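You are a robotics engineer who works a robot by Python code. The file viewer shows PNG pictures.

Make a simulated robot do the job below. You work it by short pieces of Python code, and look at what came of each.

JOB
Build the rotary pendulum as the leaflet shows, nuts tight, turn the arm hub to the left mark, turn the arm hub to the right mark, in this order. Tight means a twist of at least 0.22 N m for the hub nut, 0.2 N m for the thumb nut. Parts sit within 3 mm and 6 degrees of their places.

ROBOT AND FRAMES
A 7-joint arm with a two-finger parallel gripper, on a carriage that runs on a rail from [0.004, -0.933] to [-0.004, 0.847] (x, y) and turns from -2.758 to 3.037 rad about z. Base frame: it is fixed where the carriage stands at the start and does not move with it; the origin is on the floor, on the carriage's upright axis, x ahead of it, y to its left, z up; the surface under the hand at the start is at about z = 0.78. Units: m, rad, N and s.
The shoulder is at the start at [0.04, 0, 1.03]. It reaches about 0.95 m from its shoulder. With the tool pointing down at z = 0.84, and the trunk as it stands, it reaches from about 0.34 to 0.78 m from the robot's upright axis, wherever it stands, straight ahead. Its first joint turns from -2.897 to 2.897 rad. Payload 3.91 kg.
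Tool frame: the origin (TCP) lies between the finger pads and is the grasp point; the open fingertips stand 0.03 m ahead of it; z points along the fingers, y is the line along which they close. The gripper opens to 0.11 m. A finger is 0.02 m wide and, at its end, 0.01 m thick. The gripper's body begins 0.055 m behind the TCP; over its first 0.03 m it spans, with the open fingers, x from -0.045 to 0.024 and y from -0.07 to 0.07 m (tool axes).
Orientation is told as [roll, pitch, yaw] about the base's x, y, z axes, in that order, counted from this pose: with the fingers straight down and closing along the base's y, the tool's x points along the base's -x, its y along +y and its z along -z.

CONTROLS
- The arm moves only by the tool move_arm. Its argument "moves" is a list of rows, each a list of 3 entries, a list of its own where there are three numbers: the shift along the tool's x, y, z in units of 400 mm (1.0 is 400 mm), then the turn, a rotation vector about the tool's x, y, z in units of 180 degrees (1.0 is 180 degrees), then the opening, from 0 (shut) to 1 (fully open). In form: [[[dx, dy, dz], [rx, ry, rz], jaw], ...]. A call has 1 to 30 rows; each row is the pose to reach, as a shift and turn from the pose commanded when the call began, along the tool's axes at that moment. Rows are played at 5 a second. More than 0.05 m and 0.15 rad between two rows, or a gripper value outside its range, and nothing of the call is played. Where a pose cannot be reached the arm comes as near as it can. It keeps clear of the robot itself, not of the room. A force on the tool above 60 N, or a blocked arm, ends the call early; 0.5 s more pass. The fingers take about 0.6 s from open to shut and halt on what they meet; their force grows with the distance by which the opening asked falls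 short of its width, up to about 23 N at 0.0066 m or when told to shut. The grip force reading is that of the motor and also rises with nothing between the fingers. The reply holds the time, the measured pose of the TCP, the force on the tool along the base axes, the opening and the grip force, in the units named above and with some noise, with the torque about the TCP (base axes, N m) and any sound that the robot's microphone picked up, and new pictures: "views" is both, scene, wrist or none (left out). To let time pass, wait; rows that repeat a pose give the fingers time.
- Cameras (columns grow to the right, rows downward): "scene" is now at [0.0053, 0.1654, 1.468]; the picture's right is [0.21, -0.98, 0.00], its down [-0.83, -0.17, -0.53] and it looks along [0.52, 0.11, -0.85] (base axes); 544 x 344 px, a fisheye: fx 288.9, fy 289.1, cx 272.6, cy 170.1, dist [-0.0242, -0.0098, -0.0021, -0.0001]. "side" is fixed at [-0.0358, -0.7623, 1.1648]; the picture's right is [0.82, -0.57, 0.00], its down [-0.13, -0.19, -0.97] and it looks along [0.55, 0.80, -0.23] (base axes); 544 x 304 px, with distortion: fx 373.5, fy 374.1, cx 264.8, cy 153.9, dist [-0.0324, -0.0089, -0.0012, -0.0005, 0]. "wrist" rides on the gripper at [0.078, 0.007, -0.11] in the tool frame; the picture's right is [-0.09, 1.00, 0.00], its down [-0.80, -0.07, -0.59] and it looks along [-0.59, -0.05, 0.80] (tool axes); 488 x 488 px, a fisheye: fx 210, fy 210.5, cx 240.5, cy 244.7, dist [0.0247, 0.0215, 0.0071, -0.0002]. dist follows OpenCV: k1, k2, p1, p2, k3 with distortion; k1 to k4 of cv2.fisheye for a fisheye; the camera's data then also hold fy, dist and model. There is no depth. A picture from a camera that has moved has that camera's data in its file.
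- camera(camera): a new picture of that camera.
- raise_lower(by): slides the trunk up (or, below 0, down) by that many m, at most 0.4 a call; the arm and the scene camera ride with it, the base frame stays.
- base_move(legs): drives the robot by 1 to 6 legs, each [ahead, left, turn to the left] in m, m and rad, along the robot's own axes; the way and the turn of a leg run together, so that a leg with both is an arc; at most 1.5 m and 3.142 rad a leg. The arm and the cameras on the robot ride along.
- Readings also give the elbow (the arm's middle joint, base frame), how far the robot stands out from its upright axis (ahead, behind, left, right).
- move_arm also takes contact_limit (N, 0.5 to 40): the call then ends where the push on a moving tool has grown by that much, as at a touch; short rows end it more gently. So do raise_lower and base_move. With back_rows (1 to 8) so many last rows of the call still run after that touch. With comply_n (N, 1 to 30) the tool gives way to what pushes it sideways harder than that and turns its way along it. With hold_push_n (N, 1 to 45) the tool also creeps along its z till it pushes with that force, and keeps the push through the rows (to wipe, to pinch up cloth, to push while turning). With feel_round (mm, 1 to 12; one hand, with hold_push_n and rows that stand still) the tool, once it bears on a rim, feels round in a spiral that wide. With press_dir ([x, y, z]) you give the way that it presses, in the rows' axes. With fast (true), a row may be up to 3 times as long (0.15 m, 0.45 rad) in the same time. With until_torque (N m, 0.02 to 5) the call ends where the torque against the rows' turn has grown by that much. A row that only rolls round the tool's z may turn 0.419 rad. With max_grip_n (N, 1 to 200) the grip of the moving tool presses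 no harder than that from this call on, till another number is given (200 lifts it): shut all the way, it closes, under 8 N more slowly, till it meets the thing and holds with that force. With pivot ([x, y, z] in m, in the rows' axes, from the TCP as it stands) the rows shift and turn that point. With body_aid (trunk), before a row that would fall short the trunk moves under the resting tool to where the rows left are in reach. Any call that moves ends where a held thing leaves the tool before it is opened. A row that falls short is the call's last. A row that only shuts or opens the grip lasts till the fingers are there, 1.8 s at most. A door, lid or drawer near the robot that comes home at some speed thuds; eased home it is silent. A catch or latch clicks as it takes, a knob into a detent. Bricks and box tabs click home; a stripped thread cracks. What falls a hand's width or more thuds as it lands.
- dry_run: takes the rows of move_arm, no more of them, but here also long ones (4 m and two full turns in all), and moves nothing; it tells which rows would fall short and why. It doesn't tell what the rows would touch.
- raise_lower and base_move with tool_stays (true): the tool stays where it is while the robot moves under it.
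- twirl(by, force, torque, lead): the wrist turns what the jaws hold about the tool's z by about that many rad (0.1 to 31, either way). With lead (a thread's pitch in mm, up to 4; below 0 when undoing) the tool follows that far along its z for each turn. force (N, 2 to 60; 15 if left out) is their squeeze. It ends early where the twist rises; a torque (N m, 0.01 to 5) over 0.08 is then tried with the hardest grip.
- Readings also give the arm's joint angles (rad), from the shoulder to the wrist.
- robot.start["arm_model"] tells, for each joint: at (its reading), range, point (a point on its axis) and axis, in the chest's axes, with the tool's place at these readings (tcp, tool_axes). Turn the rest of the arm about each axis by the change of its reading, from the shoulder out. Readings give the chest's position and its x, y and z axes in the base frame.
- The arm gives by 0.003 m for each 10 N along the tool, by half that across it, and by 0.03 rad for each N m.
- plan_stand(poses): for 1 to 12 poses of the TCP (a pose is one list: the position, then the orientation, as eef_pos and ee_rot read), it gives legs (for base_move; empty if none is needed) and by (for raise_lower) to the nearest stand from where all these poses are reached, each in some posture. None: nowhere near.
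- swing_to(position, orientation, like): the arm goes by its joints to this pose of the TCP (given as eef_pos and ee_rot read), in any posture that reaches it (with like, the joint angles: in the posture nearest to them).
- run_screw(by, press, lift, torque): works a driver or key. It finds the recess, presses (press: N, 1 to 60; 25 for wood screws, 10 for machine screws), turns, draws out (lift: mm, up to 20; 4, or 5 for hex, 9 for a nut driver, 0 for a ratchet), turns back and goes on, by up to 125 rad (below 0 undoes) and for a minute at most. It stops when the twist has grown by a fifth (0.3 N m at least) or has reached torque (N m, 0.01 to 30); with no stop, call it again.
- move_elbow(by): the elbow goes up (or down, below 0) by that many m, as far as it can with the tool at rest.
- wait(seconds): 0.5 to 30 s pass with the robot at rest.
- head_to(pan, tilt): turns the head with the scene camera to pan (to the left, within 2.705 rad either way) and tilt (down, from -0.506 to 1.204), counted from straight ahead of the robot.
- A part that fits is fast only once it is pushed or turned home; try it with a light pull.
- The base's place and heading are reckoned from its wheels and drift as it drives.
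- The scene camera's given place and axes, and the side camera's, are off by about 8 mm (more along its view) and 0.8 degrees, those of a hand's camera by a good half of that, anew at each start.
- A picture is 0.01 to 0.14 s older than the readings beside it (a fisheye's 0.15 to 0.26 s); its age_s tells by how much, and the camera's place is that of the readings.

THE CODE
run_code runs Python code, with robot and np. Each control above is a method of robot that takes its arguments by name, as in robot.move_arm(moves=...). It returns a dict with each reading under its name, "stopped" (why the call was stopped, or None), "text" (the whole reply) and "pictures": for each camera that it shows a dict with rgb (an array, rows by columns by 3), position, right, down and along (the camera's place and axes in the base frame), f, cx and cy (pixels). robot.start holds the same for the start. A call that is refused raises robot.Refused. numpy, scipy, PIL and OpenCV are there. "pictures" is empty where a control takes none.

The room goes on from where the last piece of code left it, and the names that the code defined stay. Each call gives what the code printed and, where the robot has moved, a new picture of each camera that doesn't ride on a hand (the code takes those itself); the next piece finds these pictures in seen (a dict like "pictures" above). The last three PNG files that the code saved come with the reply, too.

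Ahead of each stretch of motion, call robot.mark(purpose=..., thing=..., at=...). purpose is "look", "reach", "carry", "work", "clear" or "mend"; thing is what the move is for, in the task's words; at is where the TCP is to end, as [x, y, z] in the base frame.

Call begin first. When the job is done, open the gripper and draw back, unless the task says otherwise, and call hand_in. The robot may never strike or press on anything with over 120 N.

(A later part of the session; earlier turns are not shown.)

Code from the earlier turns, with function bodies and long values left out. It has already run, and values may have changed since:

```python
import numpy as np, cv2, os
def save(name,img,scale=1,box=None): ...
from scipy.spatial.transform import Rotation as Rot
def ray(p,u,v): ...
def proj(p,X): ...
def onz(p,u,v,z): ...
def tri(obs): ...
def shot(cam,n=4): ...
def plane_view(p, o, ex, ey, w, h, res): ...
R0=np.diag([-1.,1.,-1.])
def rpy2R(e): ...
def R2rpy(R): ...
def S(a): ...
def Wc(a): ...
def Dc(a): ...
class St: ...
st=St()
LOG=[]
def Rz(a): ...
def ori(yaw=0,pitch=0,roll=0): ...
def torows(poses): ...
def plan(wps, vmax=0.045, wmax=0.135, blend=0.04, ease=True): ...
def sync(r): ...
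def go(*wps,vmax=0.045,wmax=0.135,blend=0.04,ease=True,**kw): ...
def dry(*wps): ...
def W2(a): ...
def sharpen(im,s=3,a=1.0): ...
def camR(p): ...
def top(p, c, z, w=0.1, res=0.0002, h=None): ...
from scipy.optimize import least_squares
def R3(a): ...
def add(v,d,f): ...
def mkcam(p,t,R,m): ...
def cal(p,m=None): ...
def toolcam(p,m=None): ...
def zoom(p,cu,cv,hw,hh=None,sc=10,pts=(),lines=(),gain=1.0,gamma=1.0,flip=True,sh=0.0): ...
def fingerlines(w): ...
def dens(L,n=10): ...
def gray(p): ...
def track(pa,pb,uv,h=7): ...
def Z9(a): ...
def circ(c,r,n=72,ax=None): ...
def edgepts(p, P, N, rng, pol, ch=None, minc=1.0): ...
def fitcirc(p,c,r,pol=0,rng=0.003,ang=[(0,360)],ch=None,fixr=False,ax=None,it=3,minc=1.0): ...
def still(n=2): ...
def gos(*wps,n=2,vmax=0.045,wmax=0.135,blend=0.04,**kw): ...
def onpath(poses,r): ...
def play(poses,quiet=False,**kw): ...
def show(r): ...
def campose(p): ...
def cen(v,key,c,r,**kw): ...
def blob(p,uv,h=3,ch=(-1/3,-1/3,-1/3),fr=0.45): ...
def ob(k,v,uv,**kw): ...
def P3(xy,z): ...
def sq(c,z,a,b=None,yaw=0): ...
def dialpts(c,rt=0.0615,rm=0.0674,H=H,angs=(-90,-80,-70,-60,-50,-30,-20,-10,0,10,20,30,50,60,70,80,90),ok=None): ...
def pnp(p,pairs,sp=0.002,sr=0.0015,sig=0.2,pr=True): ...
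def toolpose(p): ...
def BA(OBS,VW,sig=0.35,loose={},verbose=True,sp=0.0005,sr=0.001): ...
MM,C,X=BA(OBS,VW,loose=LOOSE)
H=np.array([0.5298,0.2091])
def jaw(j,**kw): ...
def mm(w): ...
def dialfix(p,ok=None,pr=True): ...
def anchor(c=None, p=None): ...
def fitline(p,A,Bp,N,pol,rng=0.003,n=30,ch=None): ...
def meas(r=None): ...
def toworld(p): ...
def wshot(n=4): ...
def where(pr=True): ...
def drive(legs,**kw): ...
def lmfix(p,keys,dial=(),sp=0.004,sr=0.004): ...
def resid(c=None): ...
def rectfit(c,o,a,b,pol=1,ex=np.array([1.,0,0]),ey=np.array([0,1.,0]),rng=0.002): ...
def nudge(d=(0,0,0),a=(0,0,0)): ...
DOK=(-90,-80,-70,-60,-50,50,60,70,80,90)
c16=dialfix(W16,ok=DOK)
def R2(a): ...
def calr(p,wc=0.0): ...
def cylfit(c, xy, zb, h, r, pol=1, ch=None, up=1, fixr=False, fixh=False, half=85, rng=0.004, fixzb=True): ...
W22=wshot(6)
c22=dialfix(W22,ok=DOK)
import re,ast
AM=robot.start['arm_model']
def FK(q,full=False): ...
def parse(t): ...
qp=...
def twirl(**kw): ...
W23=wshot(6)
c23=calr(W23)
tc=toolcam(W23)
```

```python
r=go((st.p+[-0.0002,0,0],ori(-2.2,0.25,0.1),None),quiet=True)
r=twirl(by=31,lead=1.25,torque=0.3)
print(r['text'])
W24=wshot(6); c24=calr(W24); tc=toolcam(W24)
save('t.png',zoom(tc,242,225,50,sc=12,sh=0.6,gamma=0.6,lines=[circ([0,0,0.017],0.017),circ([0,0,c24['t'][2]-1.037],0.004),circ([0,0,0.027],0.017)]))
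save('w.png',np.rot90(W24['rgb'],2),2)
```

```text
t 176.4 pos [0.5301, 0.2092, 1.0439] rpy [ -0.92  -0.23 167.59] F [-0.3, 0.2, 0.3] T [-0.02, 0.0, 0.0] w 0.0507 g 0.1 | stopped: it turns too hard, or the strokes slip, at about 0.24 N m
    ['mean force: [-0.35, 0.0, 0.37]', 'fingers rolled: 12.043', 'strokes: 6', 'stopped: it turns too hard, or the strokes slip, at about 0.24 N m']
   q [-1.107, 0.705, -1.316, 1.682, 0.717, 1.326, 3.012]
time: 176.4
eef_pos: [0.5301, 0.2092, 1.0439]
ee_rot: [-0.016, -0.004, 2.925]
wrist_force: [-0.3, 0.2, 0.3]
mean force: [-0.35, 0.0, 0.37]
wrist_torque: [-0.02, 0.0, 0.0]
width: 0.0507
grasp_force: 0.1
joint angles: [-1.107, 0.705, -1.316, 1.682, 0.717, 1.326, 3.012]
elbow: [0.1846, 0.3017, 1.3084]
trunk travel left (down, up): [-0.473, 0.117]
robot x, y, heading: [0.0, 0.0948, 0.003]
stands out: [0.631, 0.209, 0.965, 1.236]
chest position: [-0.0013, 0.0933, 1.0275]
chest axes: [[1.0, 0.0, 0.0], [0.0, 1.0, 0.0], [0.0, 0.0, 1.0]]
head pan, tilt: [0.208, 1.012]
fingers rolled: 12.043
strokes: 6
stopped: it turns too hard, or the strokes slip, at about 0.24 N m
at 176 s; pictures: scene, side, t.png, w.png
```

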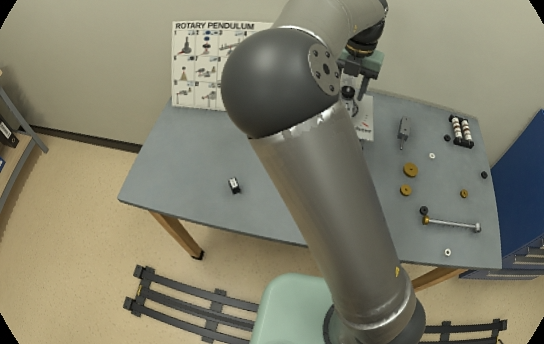

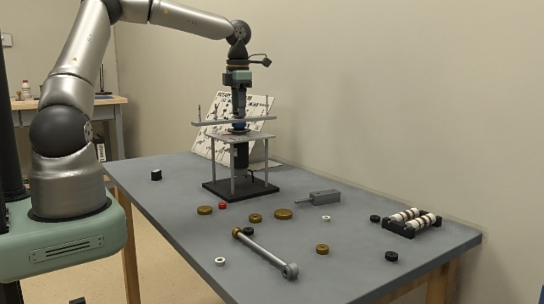

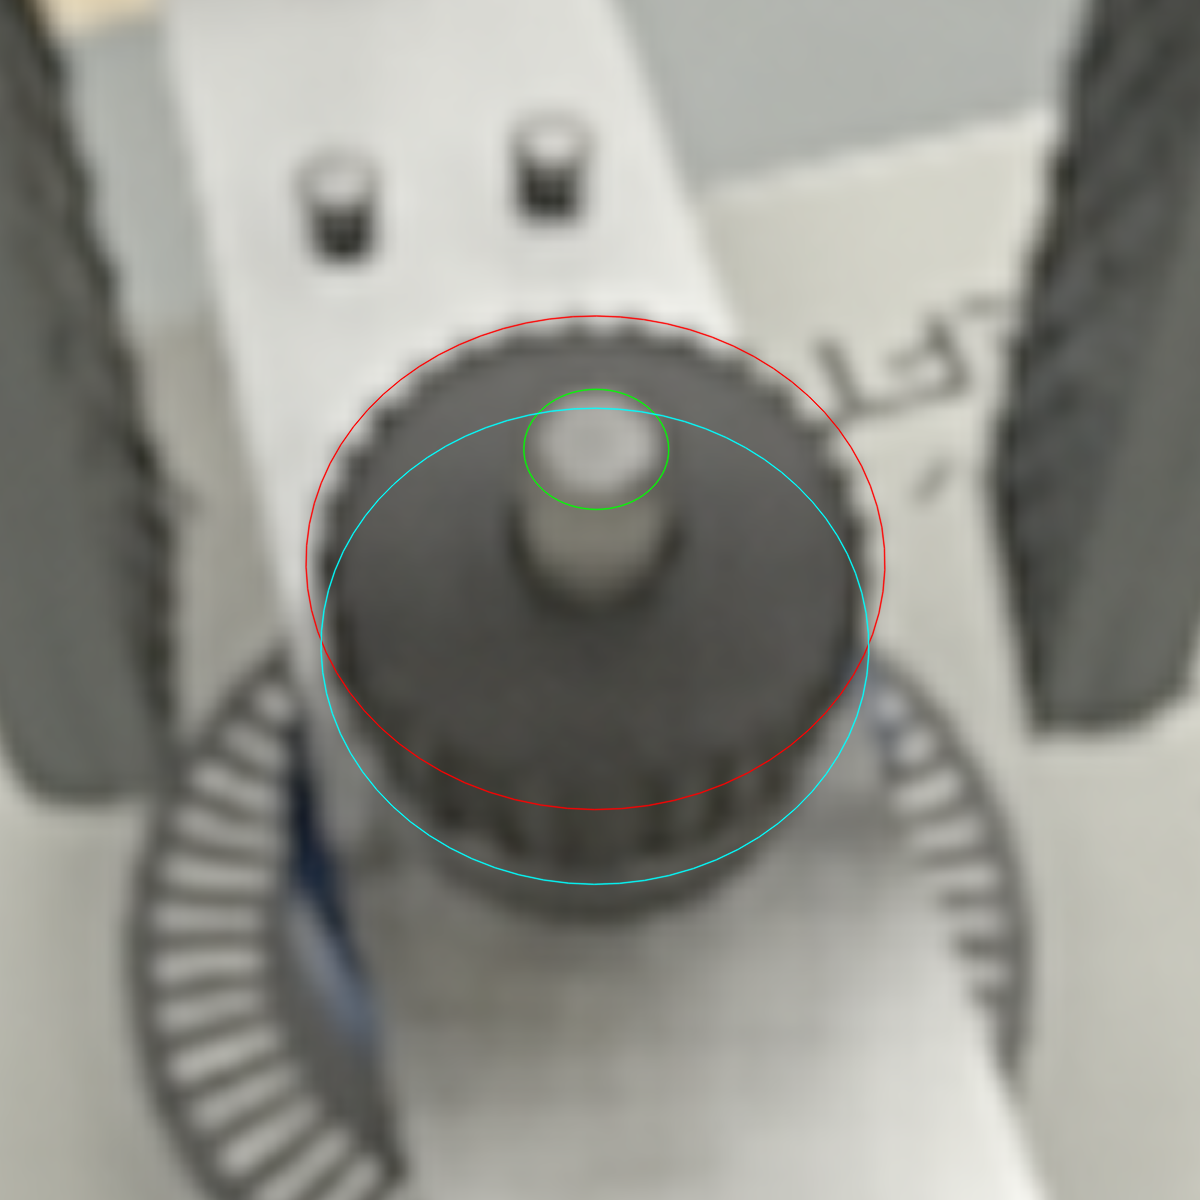

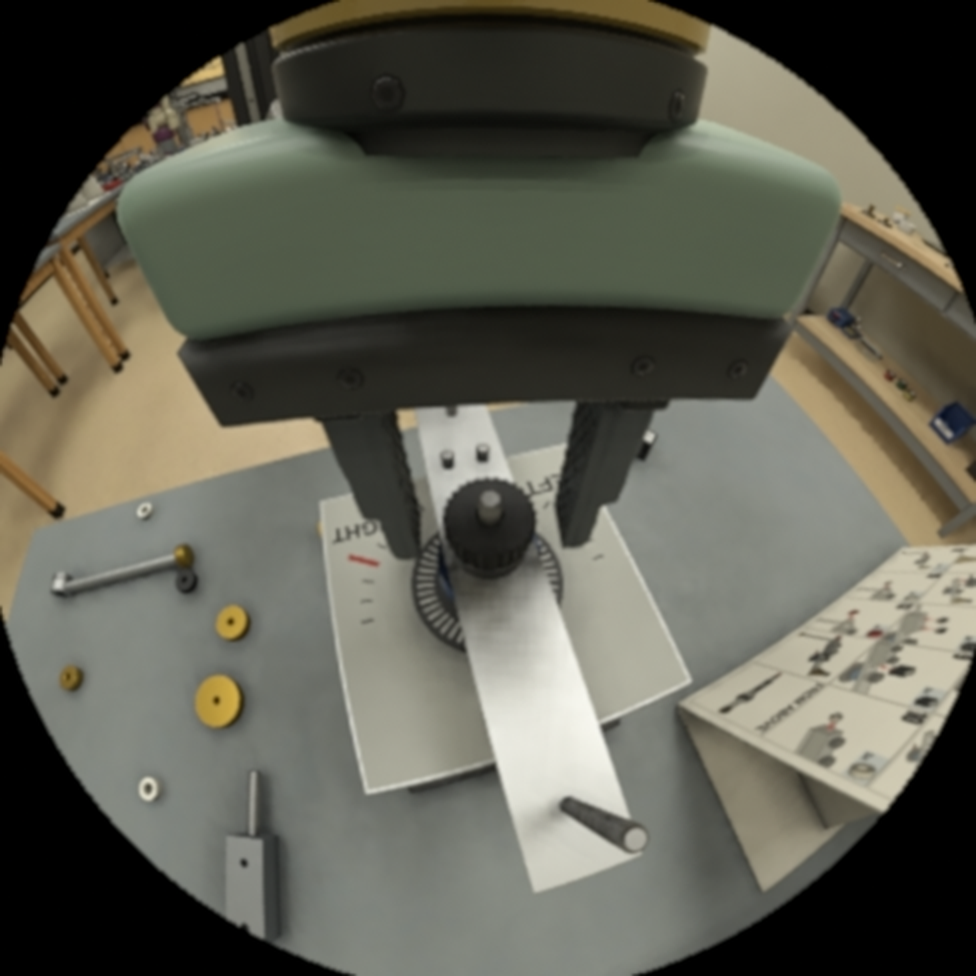

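```python
def armview(c,z=1.0065,res=0.0002,yaw=0):
    M=Rz(np.radians(yaw)); return plane_view(c,P3(H,z),M@[1,0,0],M@[0,-1,0],0.34,0.08,res)
c24=lmfix(W24,['w1','w3','bh1'],[-90,-80,-70,-60,90]) 
c23=dialfix(W23,ok=DOK)
def heading(c,s0,s1,z=1.0065,yaw=0,pol=0):
    u=Rz(np.radians(yaw))@[1.,0,0]; v=Rz(np.radians(yaw))@[0,1.,0]; o=P3(H,z); out=[]
    for sg in (1,-1):
        E=fitline(c,o+s0*u+sg*0.018*v,o+s1*u+sg*0.018*v,sg*v,pol,0.004); a=(E-o)@u; b=(E-o)@v
        s=least_squares(lambda x:(x[0]*a+x[1]-b)*1000,[0,sg*0.018],loss='cauchy',f_scale=0.2); out.append((round(yaw+np.degrees(s.x[0]),2),round(s.x[1]*1000,2)))
    print('edges (deg, mm)',out); return out
heading(c24,0.04,0.12); heading(c23,-0.14,-0.04); heading(c16,-0.14,-0.04)
save('t.png',np.vstack([armview(c16),armview(c23),armview(c24)]))
D1=shot('side',6); save('d.png',D1['rgb'],12,(195,90,285,145))
```

```text
pnp tcp [0.531  0.2084 1.045 ] vs cam [1.9  0.5  1.54] vs eef [ 0.88 -0.78  1.06] vs cmd [ 0.88 -0.78  1.06] rot [-0.04  0.12  0.01] rms 0.15
[[0.1, 0.3], [-0.1, 0.2], [0.0, -0.2], [-0.3, 0.0], [0.2, -0.1], [-0.0, -0.1], [0.0, 0.0], [0.1, 0.1]]
pnp tcp [0.5291 0.2088 1.0476] vs cam [-0.08 -1.07  0.46] vs eef [-1.69 -0.66  0.71] vs cmd [-1.69 -0.66  0.71] rot [ 0.01  0.01 -0.03] rms 0.12
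   used 10
edges (deg, mm) [(np.float64(-1.78), np.float64(16.88)), (np.float64(-1.89), np.float64(-19.11))]
edges (deg, mm) [(np.float64(-0.14), np.float64(17.89)), (np.float64(-0.24), np.float64(-18.45))]
edges (deg, mm) [(np.float64(-0.19), np.float64(18.02)), (np.float64(-0.26), np.float64(-18.2))]
at 176 s; pictures: t.png, d.png
```

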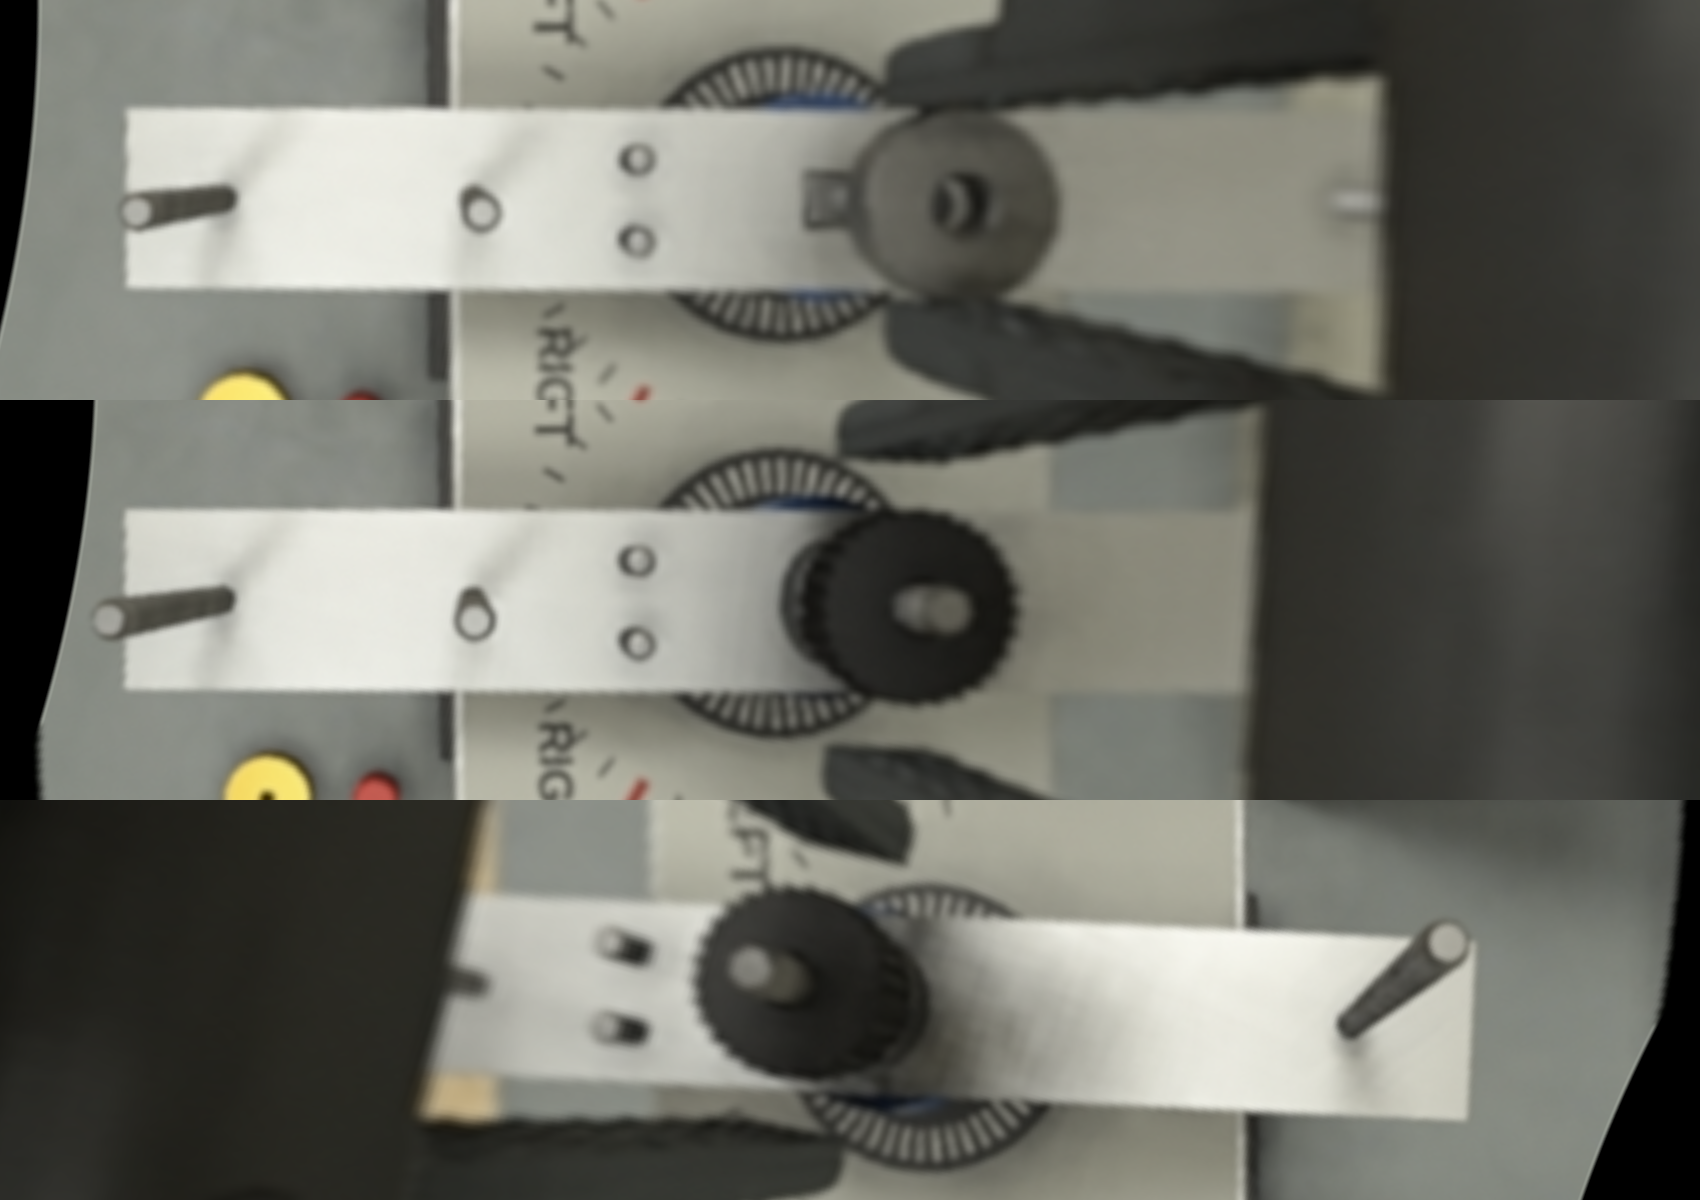

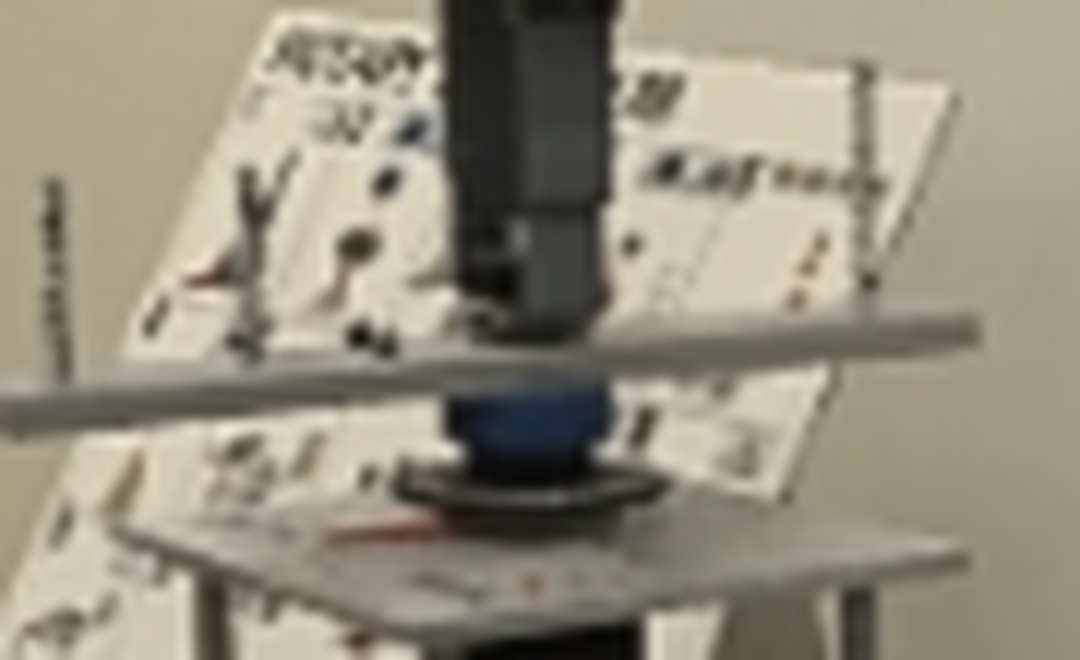

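```python
st.p=0.5*(c24['t']+st.p)
tgt=P3(H,1.045)
ps=plan([(tgt,ori(-130),None),(tgt,ori(-60),None),(tgt,ori(15),mm(44))],wmax=0.14)
r=play(ps+[ps[-1]])
W25=wshot(4); c25=dialfix(W25,ok=(-90,-80,-70,-60,60,70,80,90)); resid(c25); heading(c25,-0.14,-0.04,yaw=-1.8)
tc=toolcam(W25)
save('t.png',zoom(tc,242,225,50,sc=12,sh=0.6,gamma=0.6,lines=[circ([0,0,0.017],0.017),circ([0,0,c25['t'][2]-1.037],0.004),circ([0,0,0.027],0.017)]))
```

```text
t 182.5 pos [0.5271, 0.2091, 1.0463] rpy [-0.23 -0.06 15.18] F [-0.1, 0.7, 0.0] T [-0.06, 0.0, 0.01] w 0.0438 g 0.0 | stopped: None
    meas-cmd mm [-2.7  0.   1.3] deg [-0.21 -0.11  0.18] q [-0.663, 0.377, -0.546, 1.686, 0.209, 1.136, -0.206]
pnp tcp [0.5267 0.2088 1.0467] vs cam [ 0.79 -0.63  1.78] vs eef [-0.42 -0.3   0.36] vs cmd [-3.12 -0.3   1.66] rot [-0.02  0.    0.03] rms 0.12
   used 8
   resid [-3.12 -0.3   1.66 -0.17 -0.06  0.22]
edges (deg, mm) [(np.float64(-2.65), np.float64(18.08)), (np.float64(-2.73), np.float64(-18.2))]
at 183 s; pictures: scene, side, t.png
```

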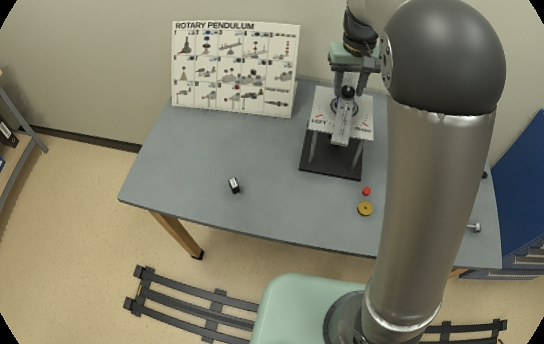

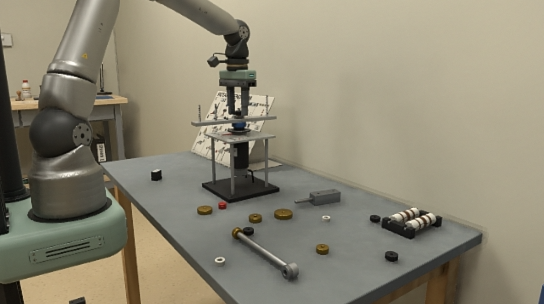

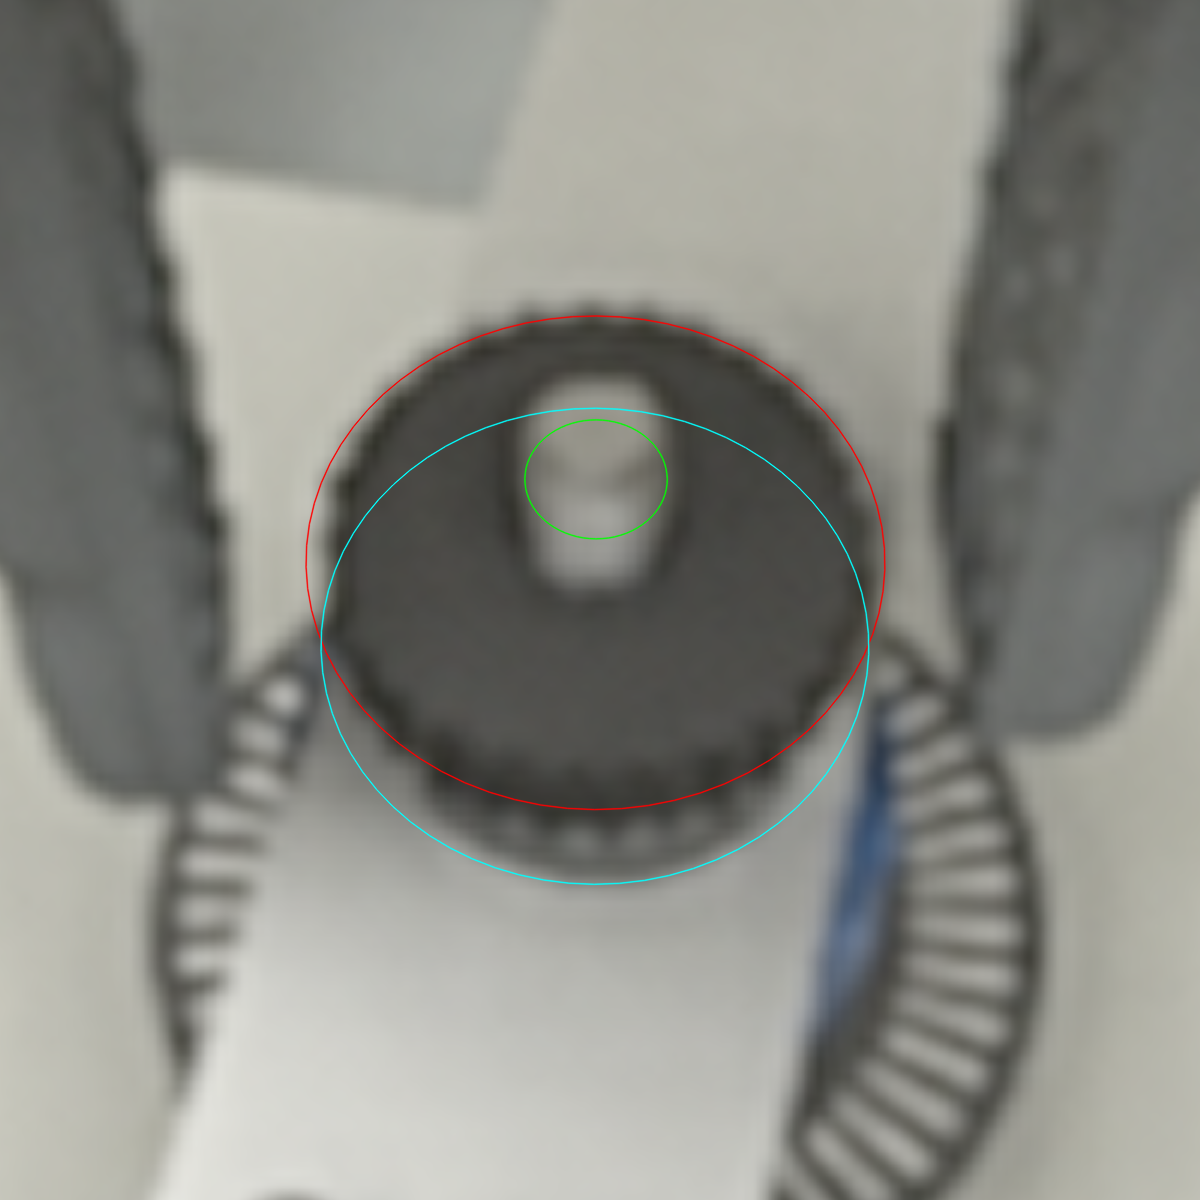

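```python
nudge((-2.6,-0.2,1.3))
r=go((P3(H,1.0445),None,mm(39)),quiet=True)
r=jaw(0); resid()
def turn(deg,step=2.0,hold=2,**kw):
    n=int(np.ceil(abs(deg)/step)); ps=[(st.p,Rz(np.radians(-deg*(i+1)/n))@st.R,st.jaw) for i in range(n)]
    return play(ps+[ps[-1]]*hold,**kw)
r=turn(20,step=2,until_torque=0.3)
W26=wshot(4); c26=dialfix(W26,ok=(-90,-80,-70,-60,60,70,80,90)); heading(c26,-0.14,-0.04,yaw=-3)
```

```text
t 183.9 pos [0.5304, 0.2099, 1.0442] rpy [-0.11 -0.06 15.18] F [-0.7, 1.0, 0.0] T [0.04, -0.02, 0.02] w 0.0329 g 22.7 | stopped: None
    ['mean force: [-0.16, 0.25, 0.24]']
    meas-cmd mm [ 0.6  0.8 -0.3] deg [-0.1  -0.09  0.18] q [-0.658, 0.387, -0.543, 1.679, 0.215, 1.136, -0.209]
   resid [-0.16  0.65 -0.46 -0.04 -0.07  0.23]
t 187.2 pos [0.5308, 0.2096, 1.0441] rpy [-0.11  0.4  -4.64] F [-4.8, -1.0, 1.2] T [0.02, 0.14, 0.23] w 0.0329 g 23.4 | stopped: None
    ['mean force: [-5.7, 0.09, 1.16]']
    meas-cmd mm [ 1.   0.5 -0.4] deg [-0.08  0.41  0.36] q [-0.695, 0.403, -0.599, 1.67, 0.246, 1.15, 0.11]
pnp tcp [0.5296 0.2093 1.0439] vs cam [-0.79  0.01 -0.25] vs eef [-1.22 -0.35 -0.24] vs cmd [-0.22  0.15 -0.64] rot [-0.02  0.01  0.34] rms 0.15
   used 8
edges (deg, mm) [(np.float64(-2.95), np.float64(18.24)), (np.float64(-3.09), np.float64(-17.93))]
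at 187 s; pictures: scene, side
```

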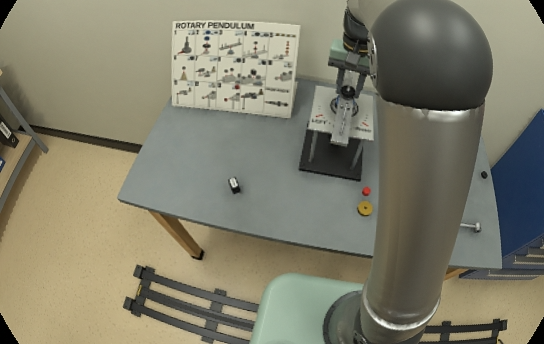

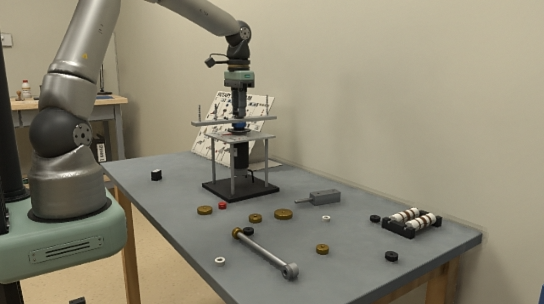

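```python
r=turn(20,step=2,until_torque=0.12)
W27=wshot(4); c27=dialfix(W27,ok=(-90,-80,-70,-60,60,70,80,90)); heading(c27,-0.14,-0.04,yaw=-3)
save('t.png',np.hstack([zoom(toolcam(w),242,225,35,sc=12,sh=0.9,gamma=0.6) for w in (W26,W27)]))
```

```text
t 191.7 pos [0.5315, 0.2096, 1.0448] rpy [ -0.23  -0.17 -24.52] F [0.4, -4.8, 0.3] T [0.01, -0.01, 0.16] w 0.0326 g 22.8 | stopped: None
    ['mean force: [0.52, -5.37, -0.14]']
    meas-cmd mm [1.7 0.5 0.3] deg [-0.28 -0.06  0.48] q [-0.773, 0.424, -0.705, 1.676, 0.291, 1.15, 0.419]
pnp tcp [0.5312 0.2086 1.0439] vs cam [-0.42  0.8   1.17] vs eef [-0.33 -0.97 -0.93] vs cmd [ 1.37 -0.47 -0.63] rot [-0.    0.    0.01] rms 0.12
   used 8
edges (deg, mm) [(np.float64(-2.9), np.float64(18.41)), (np.float64(-3.02), np.float64(-17.79))]
at 192 s; pictures: scene, side, t.png
```

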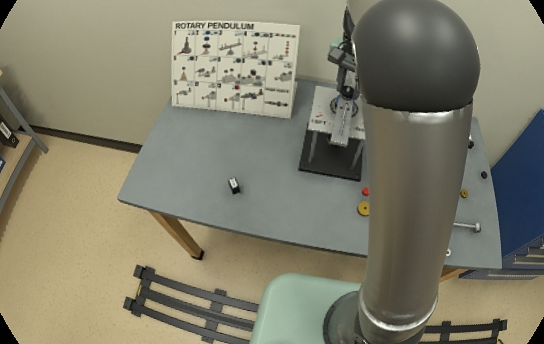

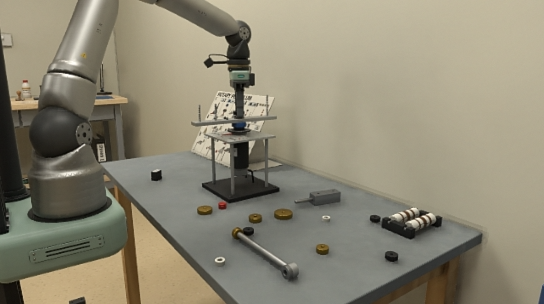

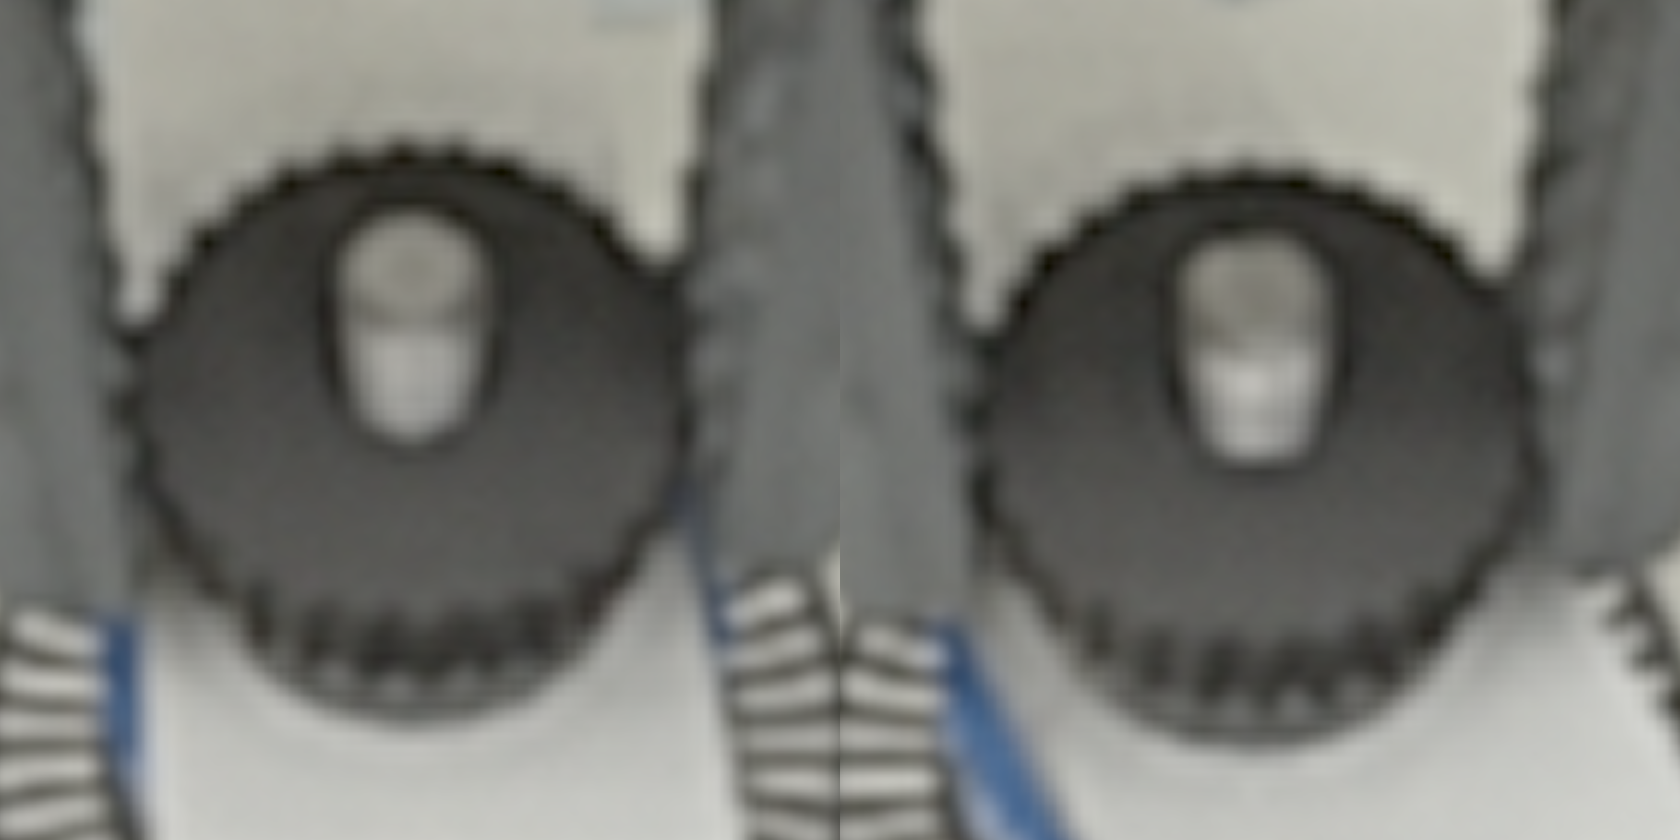

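```python
jaw(mm(41),quiet=True)
r=gos((P3(H+[-0.0005,0],1.043),ori(25),None),wmax=0.14,n=1)
W28=wshot(4); c28=dialfix(W28,ok=(-90,-80,-70,-60,70,80,90)); 
print('stud in tool',c28['Rt'].T@(P3(H,1.022)-c28['t'])*1000)
tc=toolcam(W28)
save('t.png',zoom(tc,242,225,50,sc=12,sh=0.6,gamma=0.6,lines=[circ([0,0,0.017],0.017),circ([0,0,c28['t'][2]-1.037],0.004),circ([0,0,0.027],0.017)]))
```

```text
t 194.6 pos [0.531, 0.2097, 1.0431] rpy [-0.17  0.17 25.04] F [0.8, 0.1, 0.4] T [0.0, -0.03, 0.01] w 0.0415 g 0.1 | stopped: None
    meas-cmd mm [1.7 0.6 0.1] deg [-0.23  0.08  0.04] q [-0.627, 0.387, -0.506, 1.676, 0.197, 1.133, -0.368]
pnp tcp [0.531  0.2083 1.0429] vs cam [ 0.92 -0.61  0.39] vs eef [-0.03 -1.43 -0.22] vs cmd [ 1.67 -0.83 -0.12] rot [ 0.02 -0.01 -1.51] rms 0.15
   used 7
stud in tool [ 0.6801  1.2954 20.8752]
at 195 s; pictures: scene, side, t.png
```

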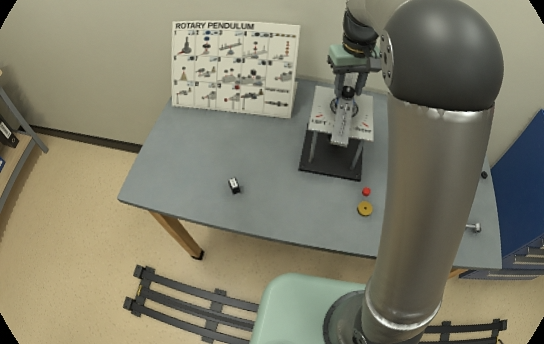

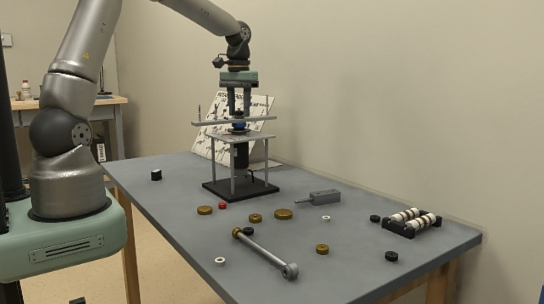

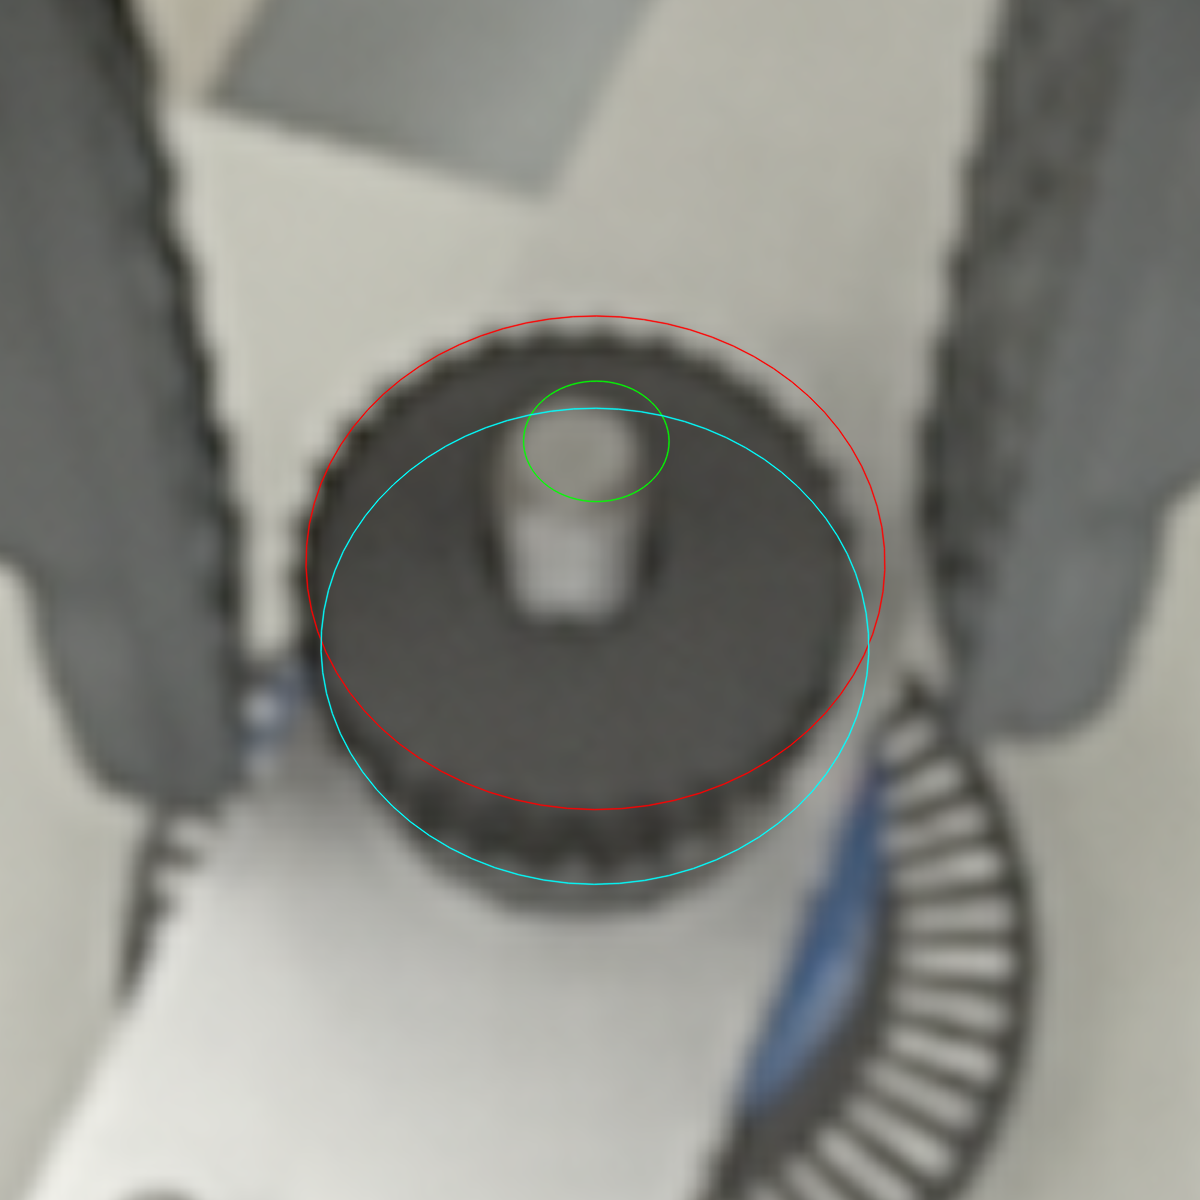

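```python
nudge((1.1,-0.7,0))
r=go((P3(H+[-0.0005,0],1.043),None,mm(37)),quiet=True)
r=jaw(0)
r=turn(30,step=5,hold=0,until_torque=0.26)
W29=wshot(4); c29=dialfix(W29,ok=(-90,-80,-70,-60,60,70,80,90)); heading(c29,-0.14,-0.04,yaw=-3)
print(r['text'])
```

```text
t 196.0 pos [0.5283, 0.2093, 1.042] rpy [-0.17  0.17 25.04] F [0.9, -0.4, -0.2] T [-0.07, -0.01, -0.02] w 0.0329 g 23.1 | stopped: None
    ['mean force: [0.39, -0.4, 0.1]']
    meas-cmd mm [-1.   0.2 -1. ] deg [-0.23  0.08  0.04] q [-0.632, 0.384, -0.506, 1.684, 0.197, 1.127, -0.365]
t 196.9 pos [0.5311, 0.2108, 1.0416] rpy [-0.4   0.29 20.51] F [1.3, -0.1, -0.8] T [-0.06, 0.02, -0.13] w 0.0326 g 23.0 | stopped: stopped in row 3: the torque grew by the amount asked; the commanded pose is now the measured one
    meas-cmd mm [0. 0. 0.] deg [0. 0. 0.] q [-0.637, 0.387, -0.513, 1.681, 0.199, 1.129, -0.288]
pnp tcp [0.5295 0.2091 1.0423] vs cam [1.37 0.82 2.12] vs eef [-1.56 -1.69  0.67] vs cmd [-1.56 -1.69  0.67] rot [ 0.03 -0.   -0.54] rms 0.14
   used 8
edges (deg, mm) [(np.float64(-2.95), np.float64(18.05)), (np.float64(-3.08), np.float64(-18.28))]
time: 196.9
eef_pos: [0.5311, 0.2108, 1.0416]
ee_rot: [-0.007, 0.005, 0.358]
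wrist_force: [1.3, -0.1, -0.8]
wrist_torque: [-0.06, 0.02, -0.13]
width: 0.0326
grasp_force: 23.0
joint angles: [-0.637, 0.387, -0.513, 1.681, 0.199, 1.129, -0.288]
elbow: [0.1875, 0.1814, 1.3686]
joints allow a turn about the tool's z of: [4.014, -2.967]
trunk travel left (down, up): [-0.473, 0.117]
robot x, y, heading: [0.0, 0.0948, 0.003]
stands out: [0.578, 0.209, 0.965, 1.236]
chest position: [-0.0013, 0.0924, 1.028]
chest axes: [[1.0, 0.0, -0.0001], [0.0, 1.0, 0.0], [0.0001, 0.0, 1.0]]
head pan, tilt: [0.208, 1.012]
stopped in row 3: the torque grew by the amount asked; the commanded pose is now the measured one
at 197 s; pictures: scene, side
```

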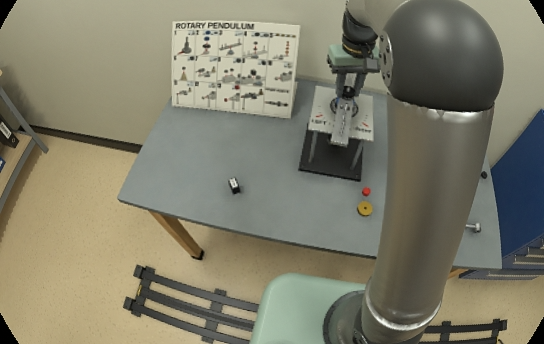

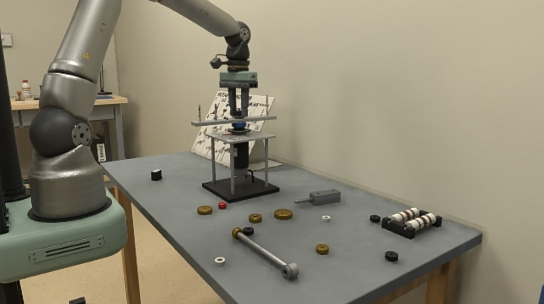

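```python
st.p=0.5*(st.p+c29['t']); 
r=turn(20,step=5,hold=0)
W30=wshot(4); c30=dialfix(W30,ok=(-90,-80,-70,-60,60,70,80,90)); heading(c30,-0.14,-0.04,yaw=-3)
for k in ('w1','w2','w3','w4'):
    print(k,X[k]); fitcirc(C['W5'],X[k],{'w1':.026,'w2':.022,'w3':.018,'w4':.014}[k],pol=-1,ch=(0.5,0.5,-1),rng=0.004); fitcirc(C['W0'],X[k],{'w1':.026,'w2':.022,'w3':.018,'w4':.014}[k],pol=-1,ch=(0.5,0.5,-1),rng=0.004)
save('t.png',np.vstack([top(c,(0.47,-0.1),0.7925,0.6,0.0004,0.28) for c in (c24,c23)]))
```

```text
t 198.0 pos [0.5309, 0.2106, 1.0416] rpy [-0.46  0.06  1.6 ] F [1.3, -1.5, -0.1] T [0.05, 0.02, 0.37] w 0.0326 g 23.4 | stopped: None
    meas-cmd mm [ 0.58  0.65 -0.33] deg [-0.05 -0.23  1.09] q [-0.677, 0.396, -0.567, 1.681, 0.223, 1.133, 0.021]
pnp tcp [0.532  0.2085 1.0428] vs cam [ 2.61 -1.04  1.31] vs eef [ 1.12 -2.13  1.23] vs cmd [ 1.7  -1.48  0.9 ] rot [-0.    0.    0.03] rms 0.41
   used 4
edges (deg, mm) [(np.float64(-5.54), np.float64(18.23)), (np.float64(-5.74), np.float64(-18.36))]
w1 [ 0.5124 -0.0393  0.7935]
circle [ 0.5124 -0.0376  0.7935] dia mm 47.74 n 90 / 90 mad 0.585
circle [ 0.512  -0.039   0.7935] dia mm 47.1 n 90 / 90 mad 0.083
w2 [0.3567 0.1006 0.7929]
circle [0.3568 0.1012 0.7929] dia mm 41.31 n 90 / 90 mad 0.158
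circle [0.3566 0.1005 0.7929] dia mm 40.29 n 90 / 90 mad 0.057
w3 [ 0.4381 -0.0209  0.7928]
circle [ 0.4384 -0.0203  0.7928] dia mm 32.78 n 90 / 90 mad 0.286
circle [ 0.4381 -0.0205  0.7928] dia mm 33.88 n 90 / 90 mad 0.114
w4 [ 0.4657 -0.2381  0.7908]
circle [ 0.4672 -0.2373  0.7908] dia mm 24.21 n 90 / 90 mad 0.794
circle [ 0.4667 -0.2371  0.7908] dia mm 25.65 n 90 / 90 mad 0.394
at 198 s; pictures: scene, side, t.png
```

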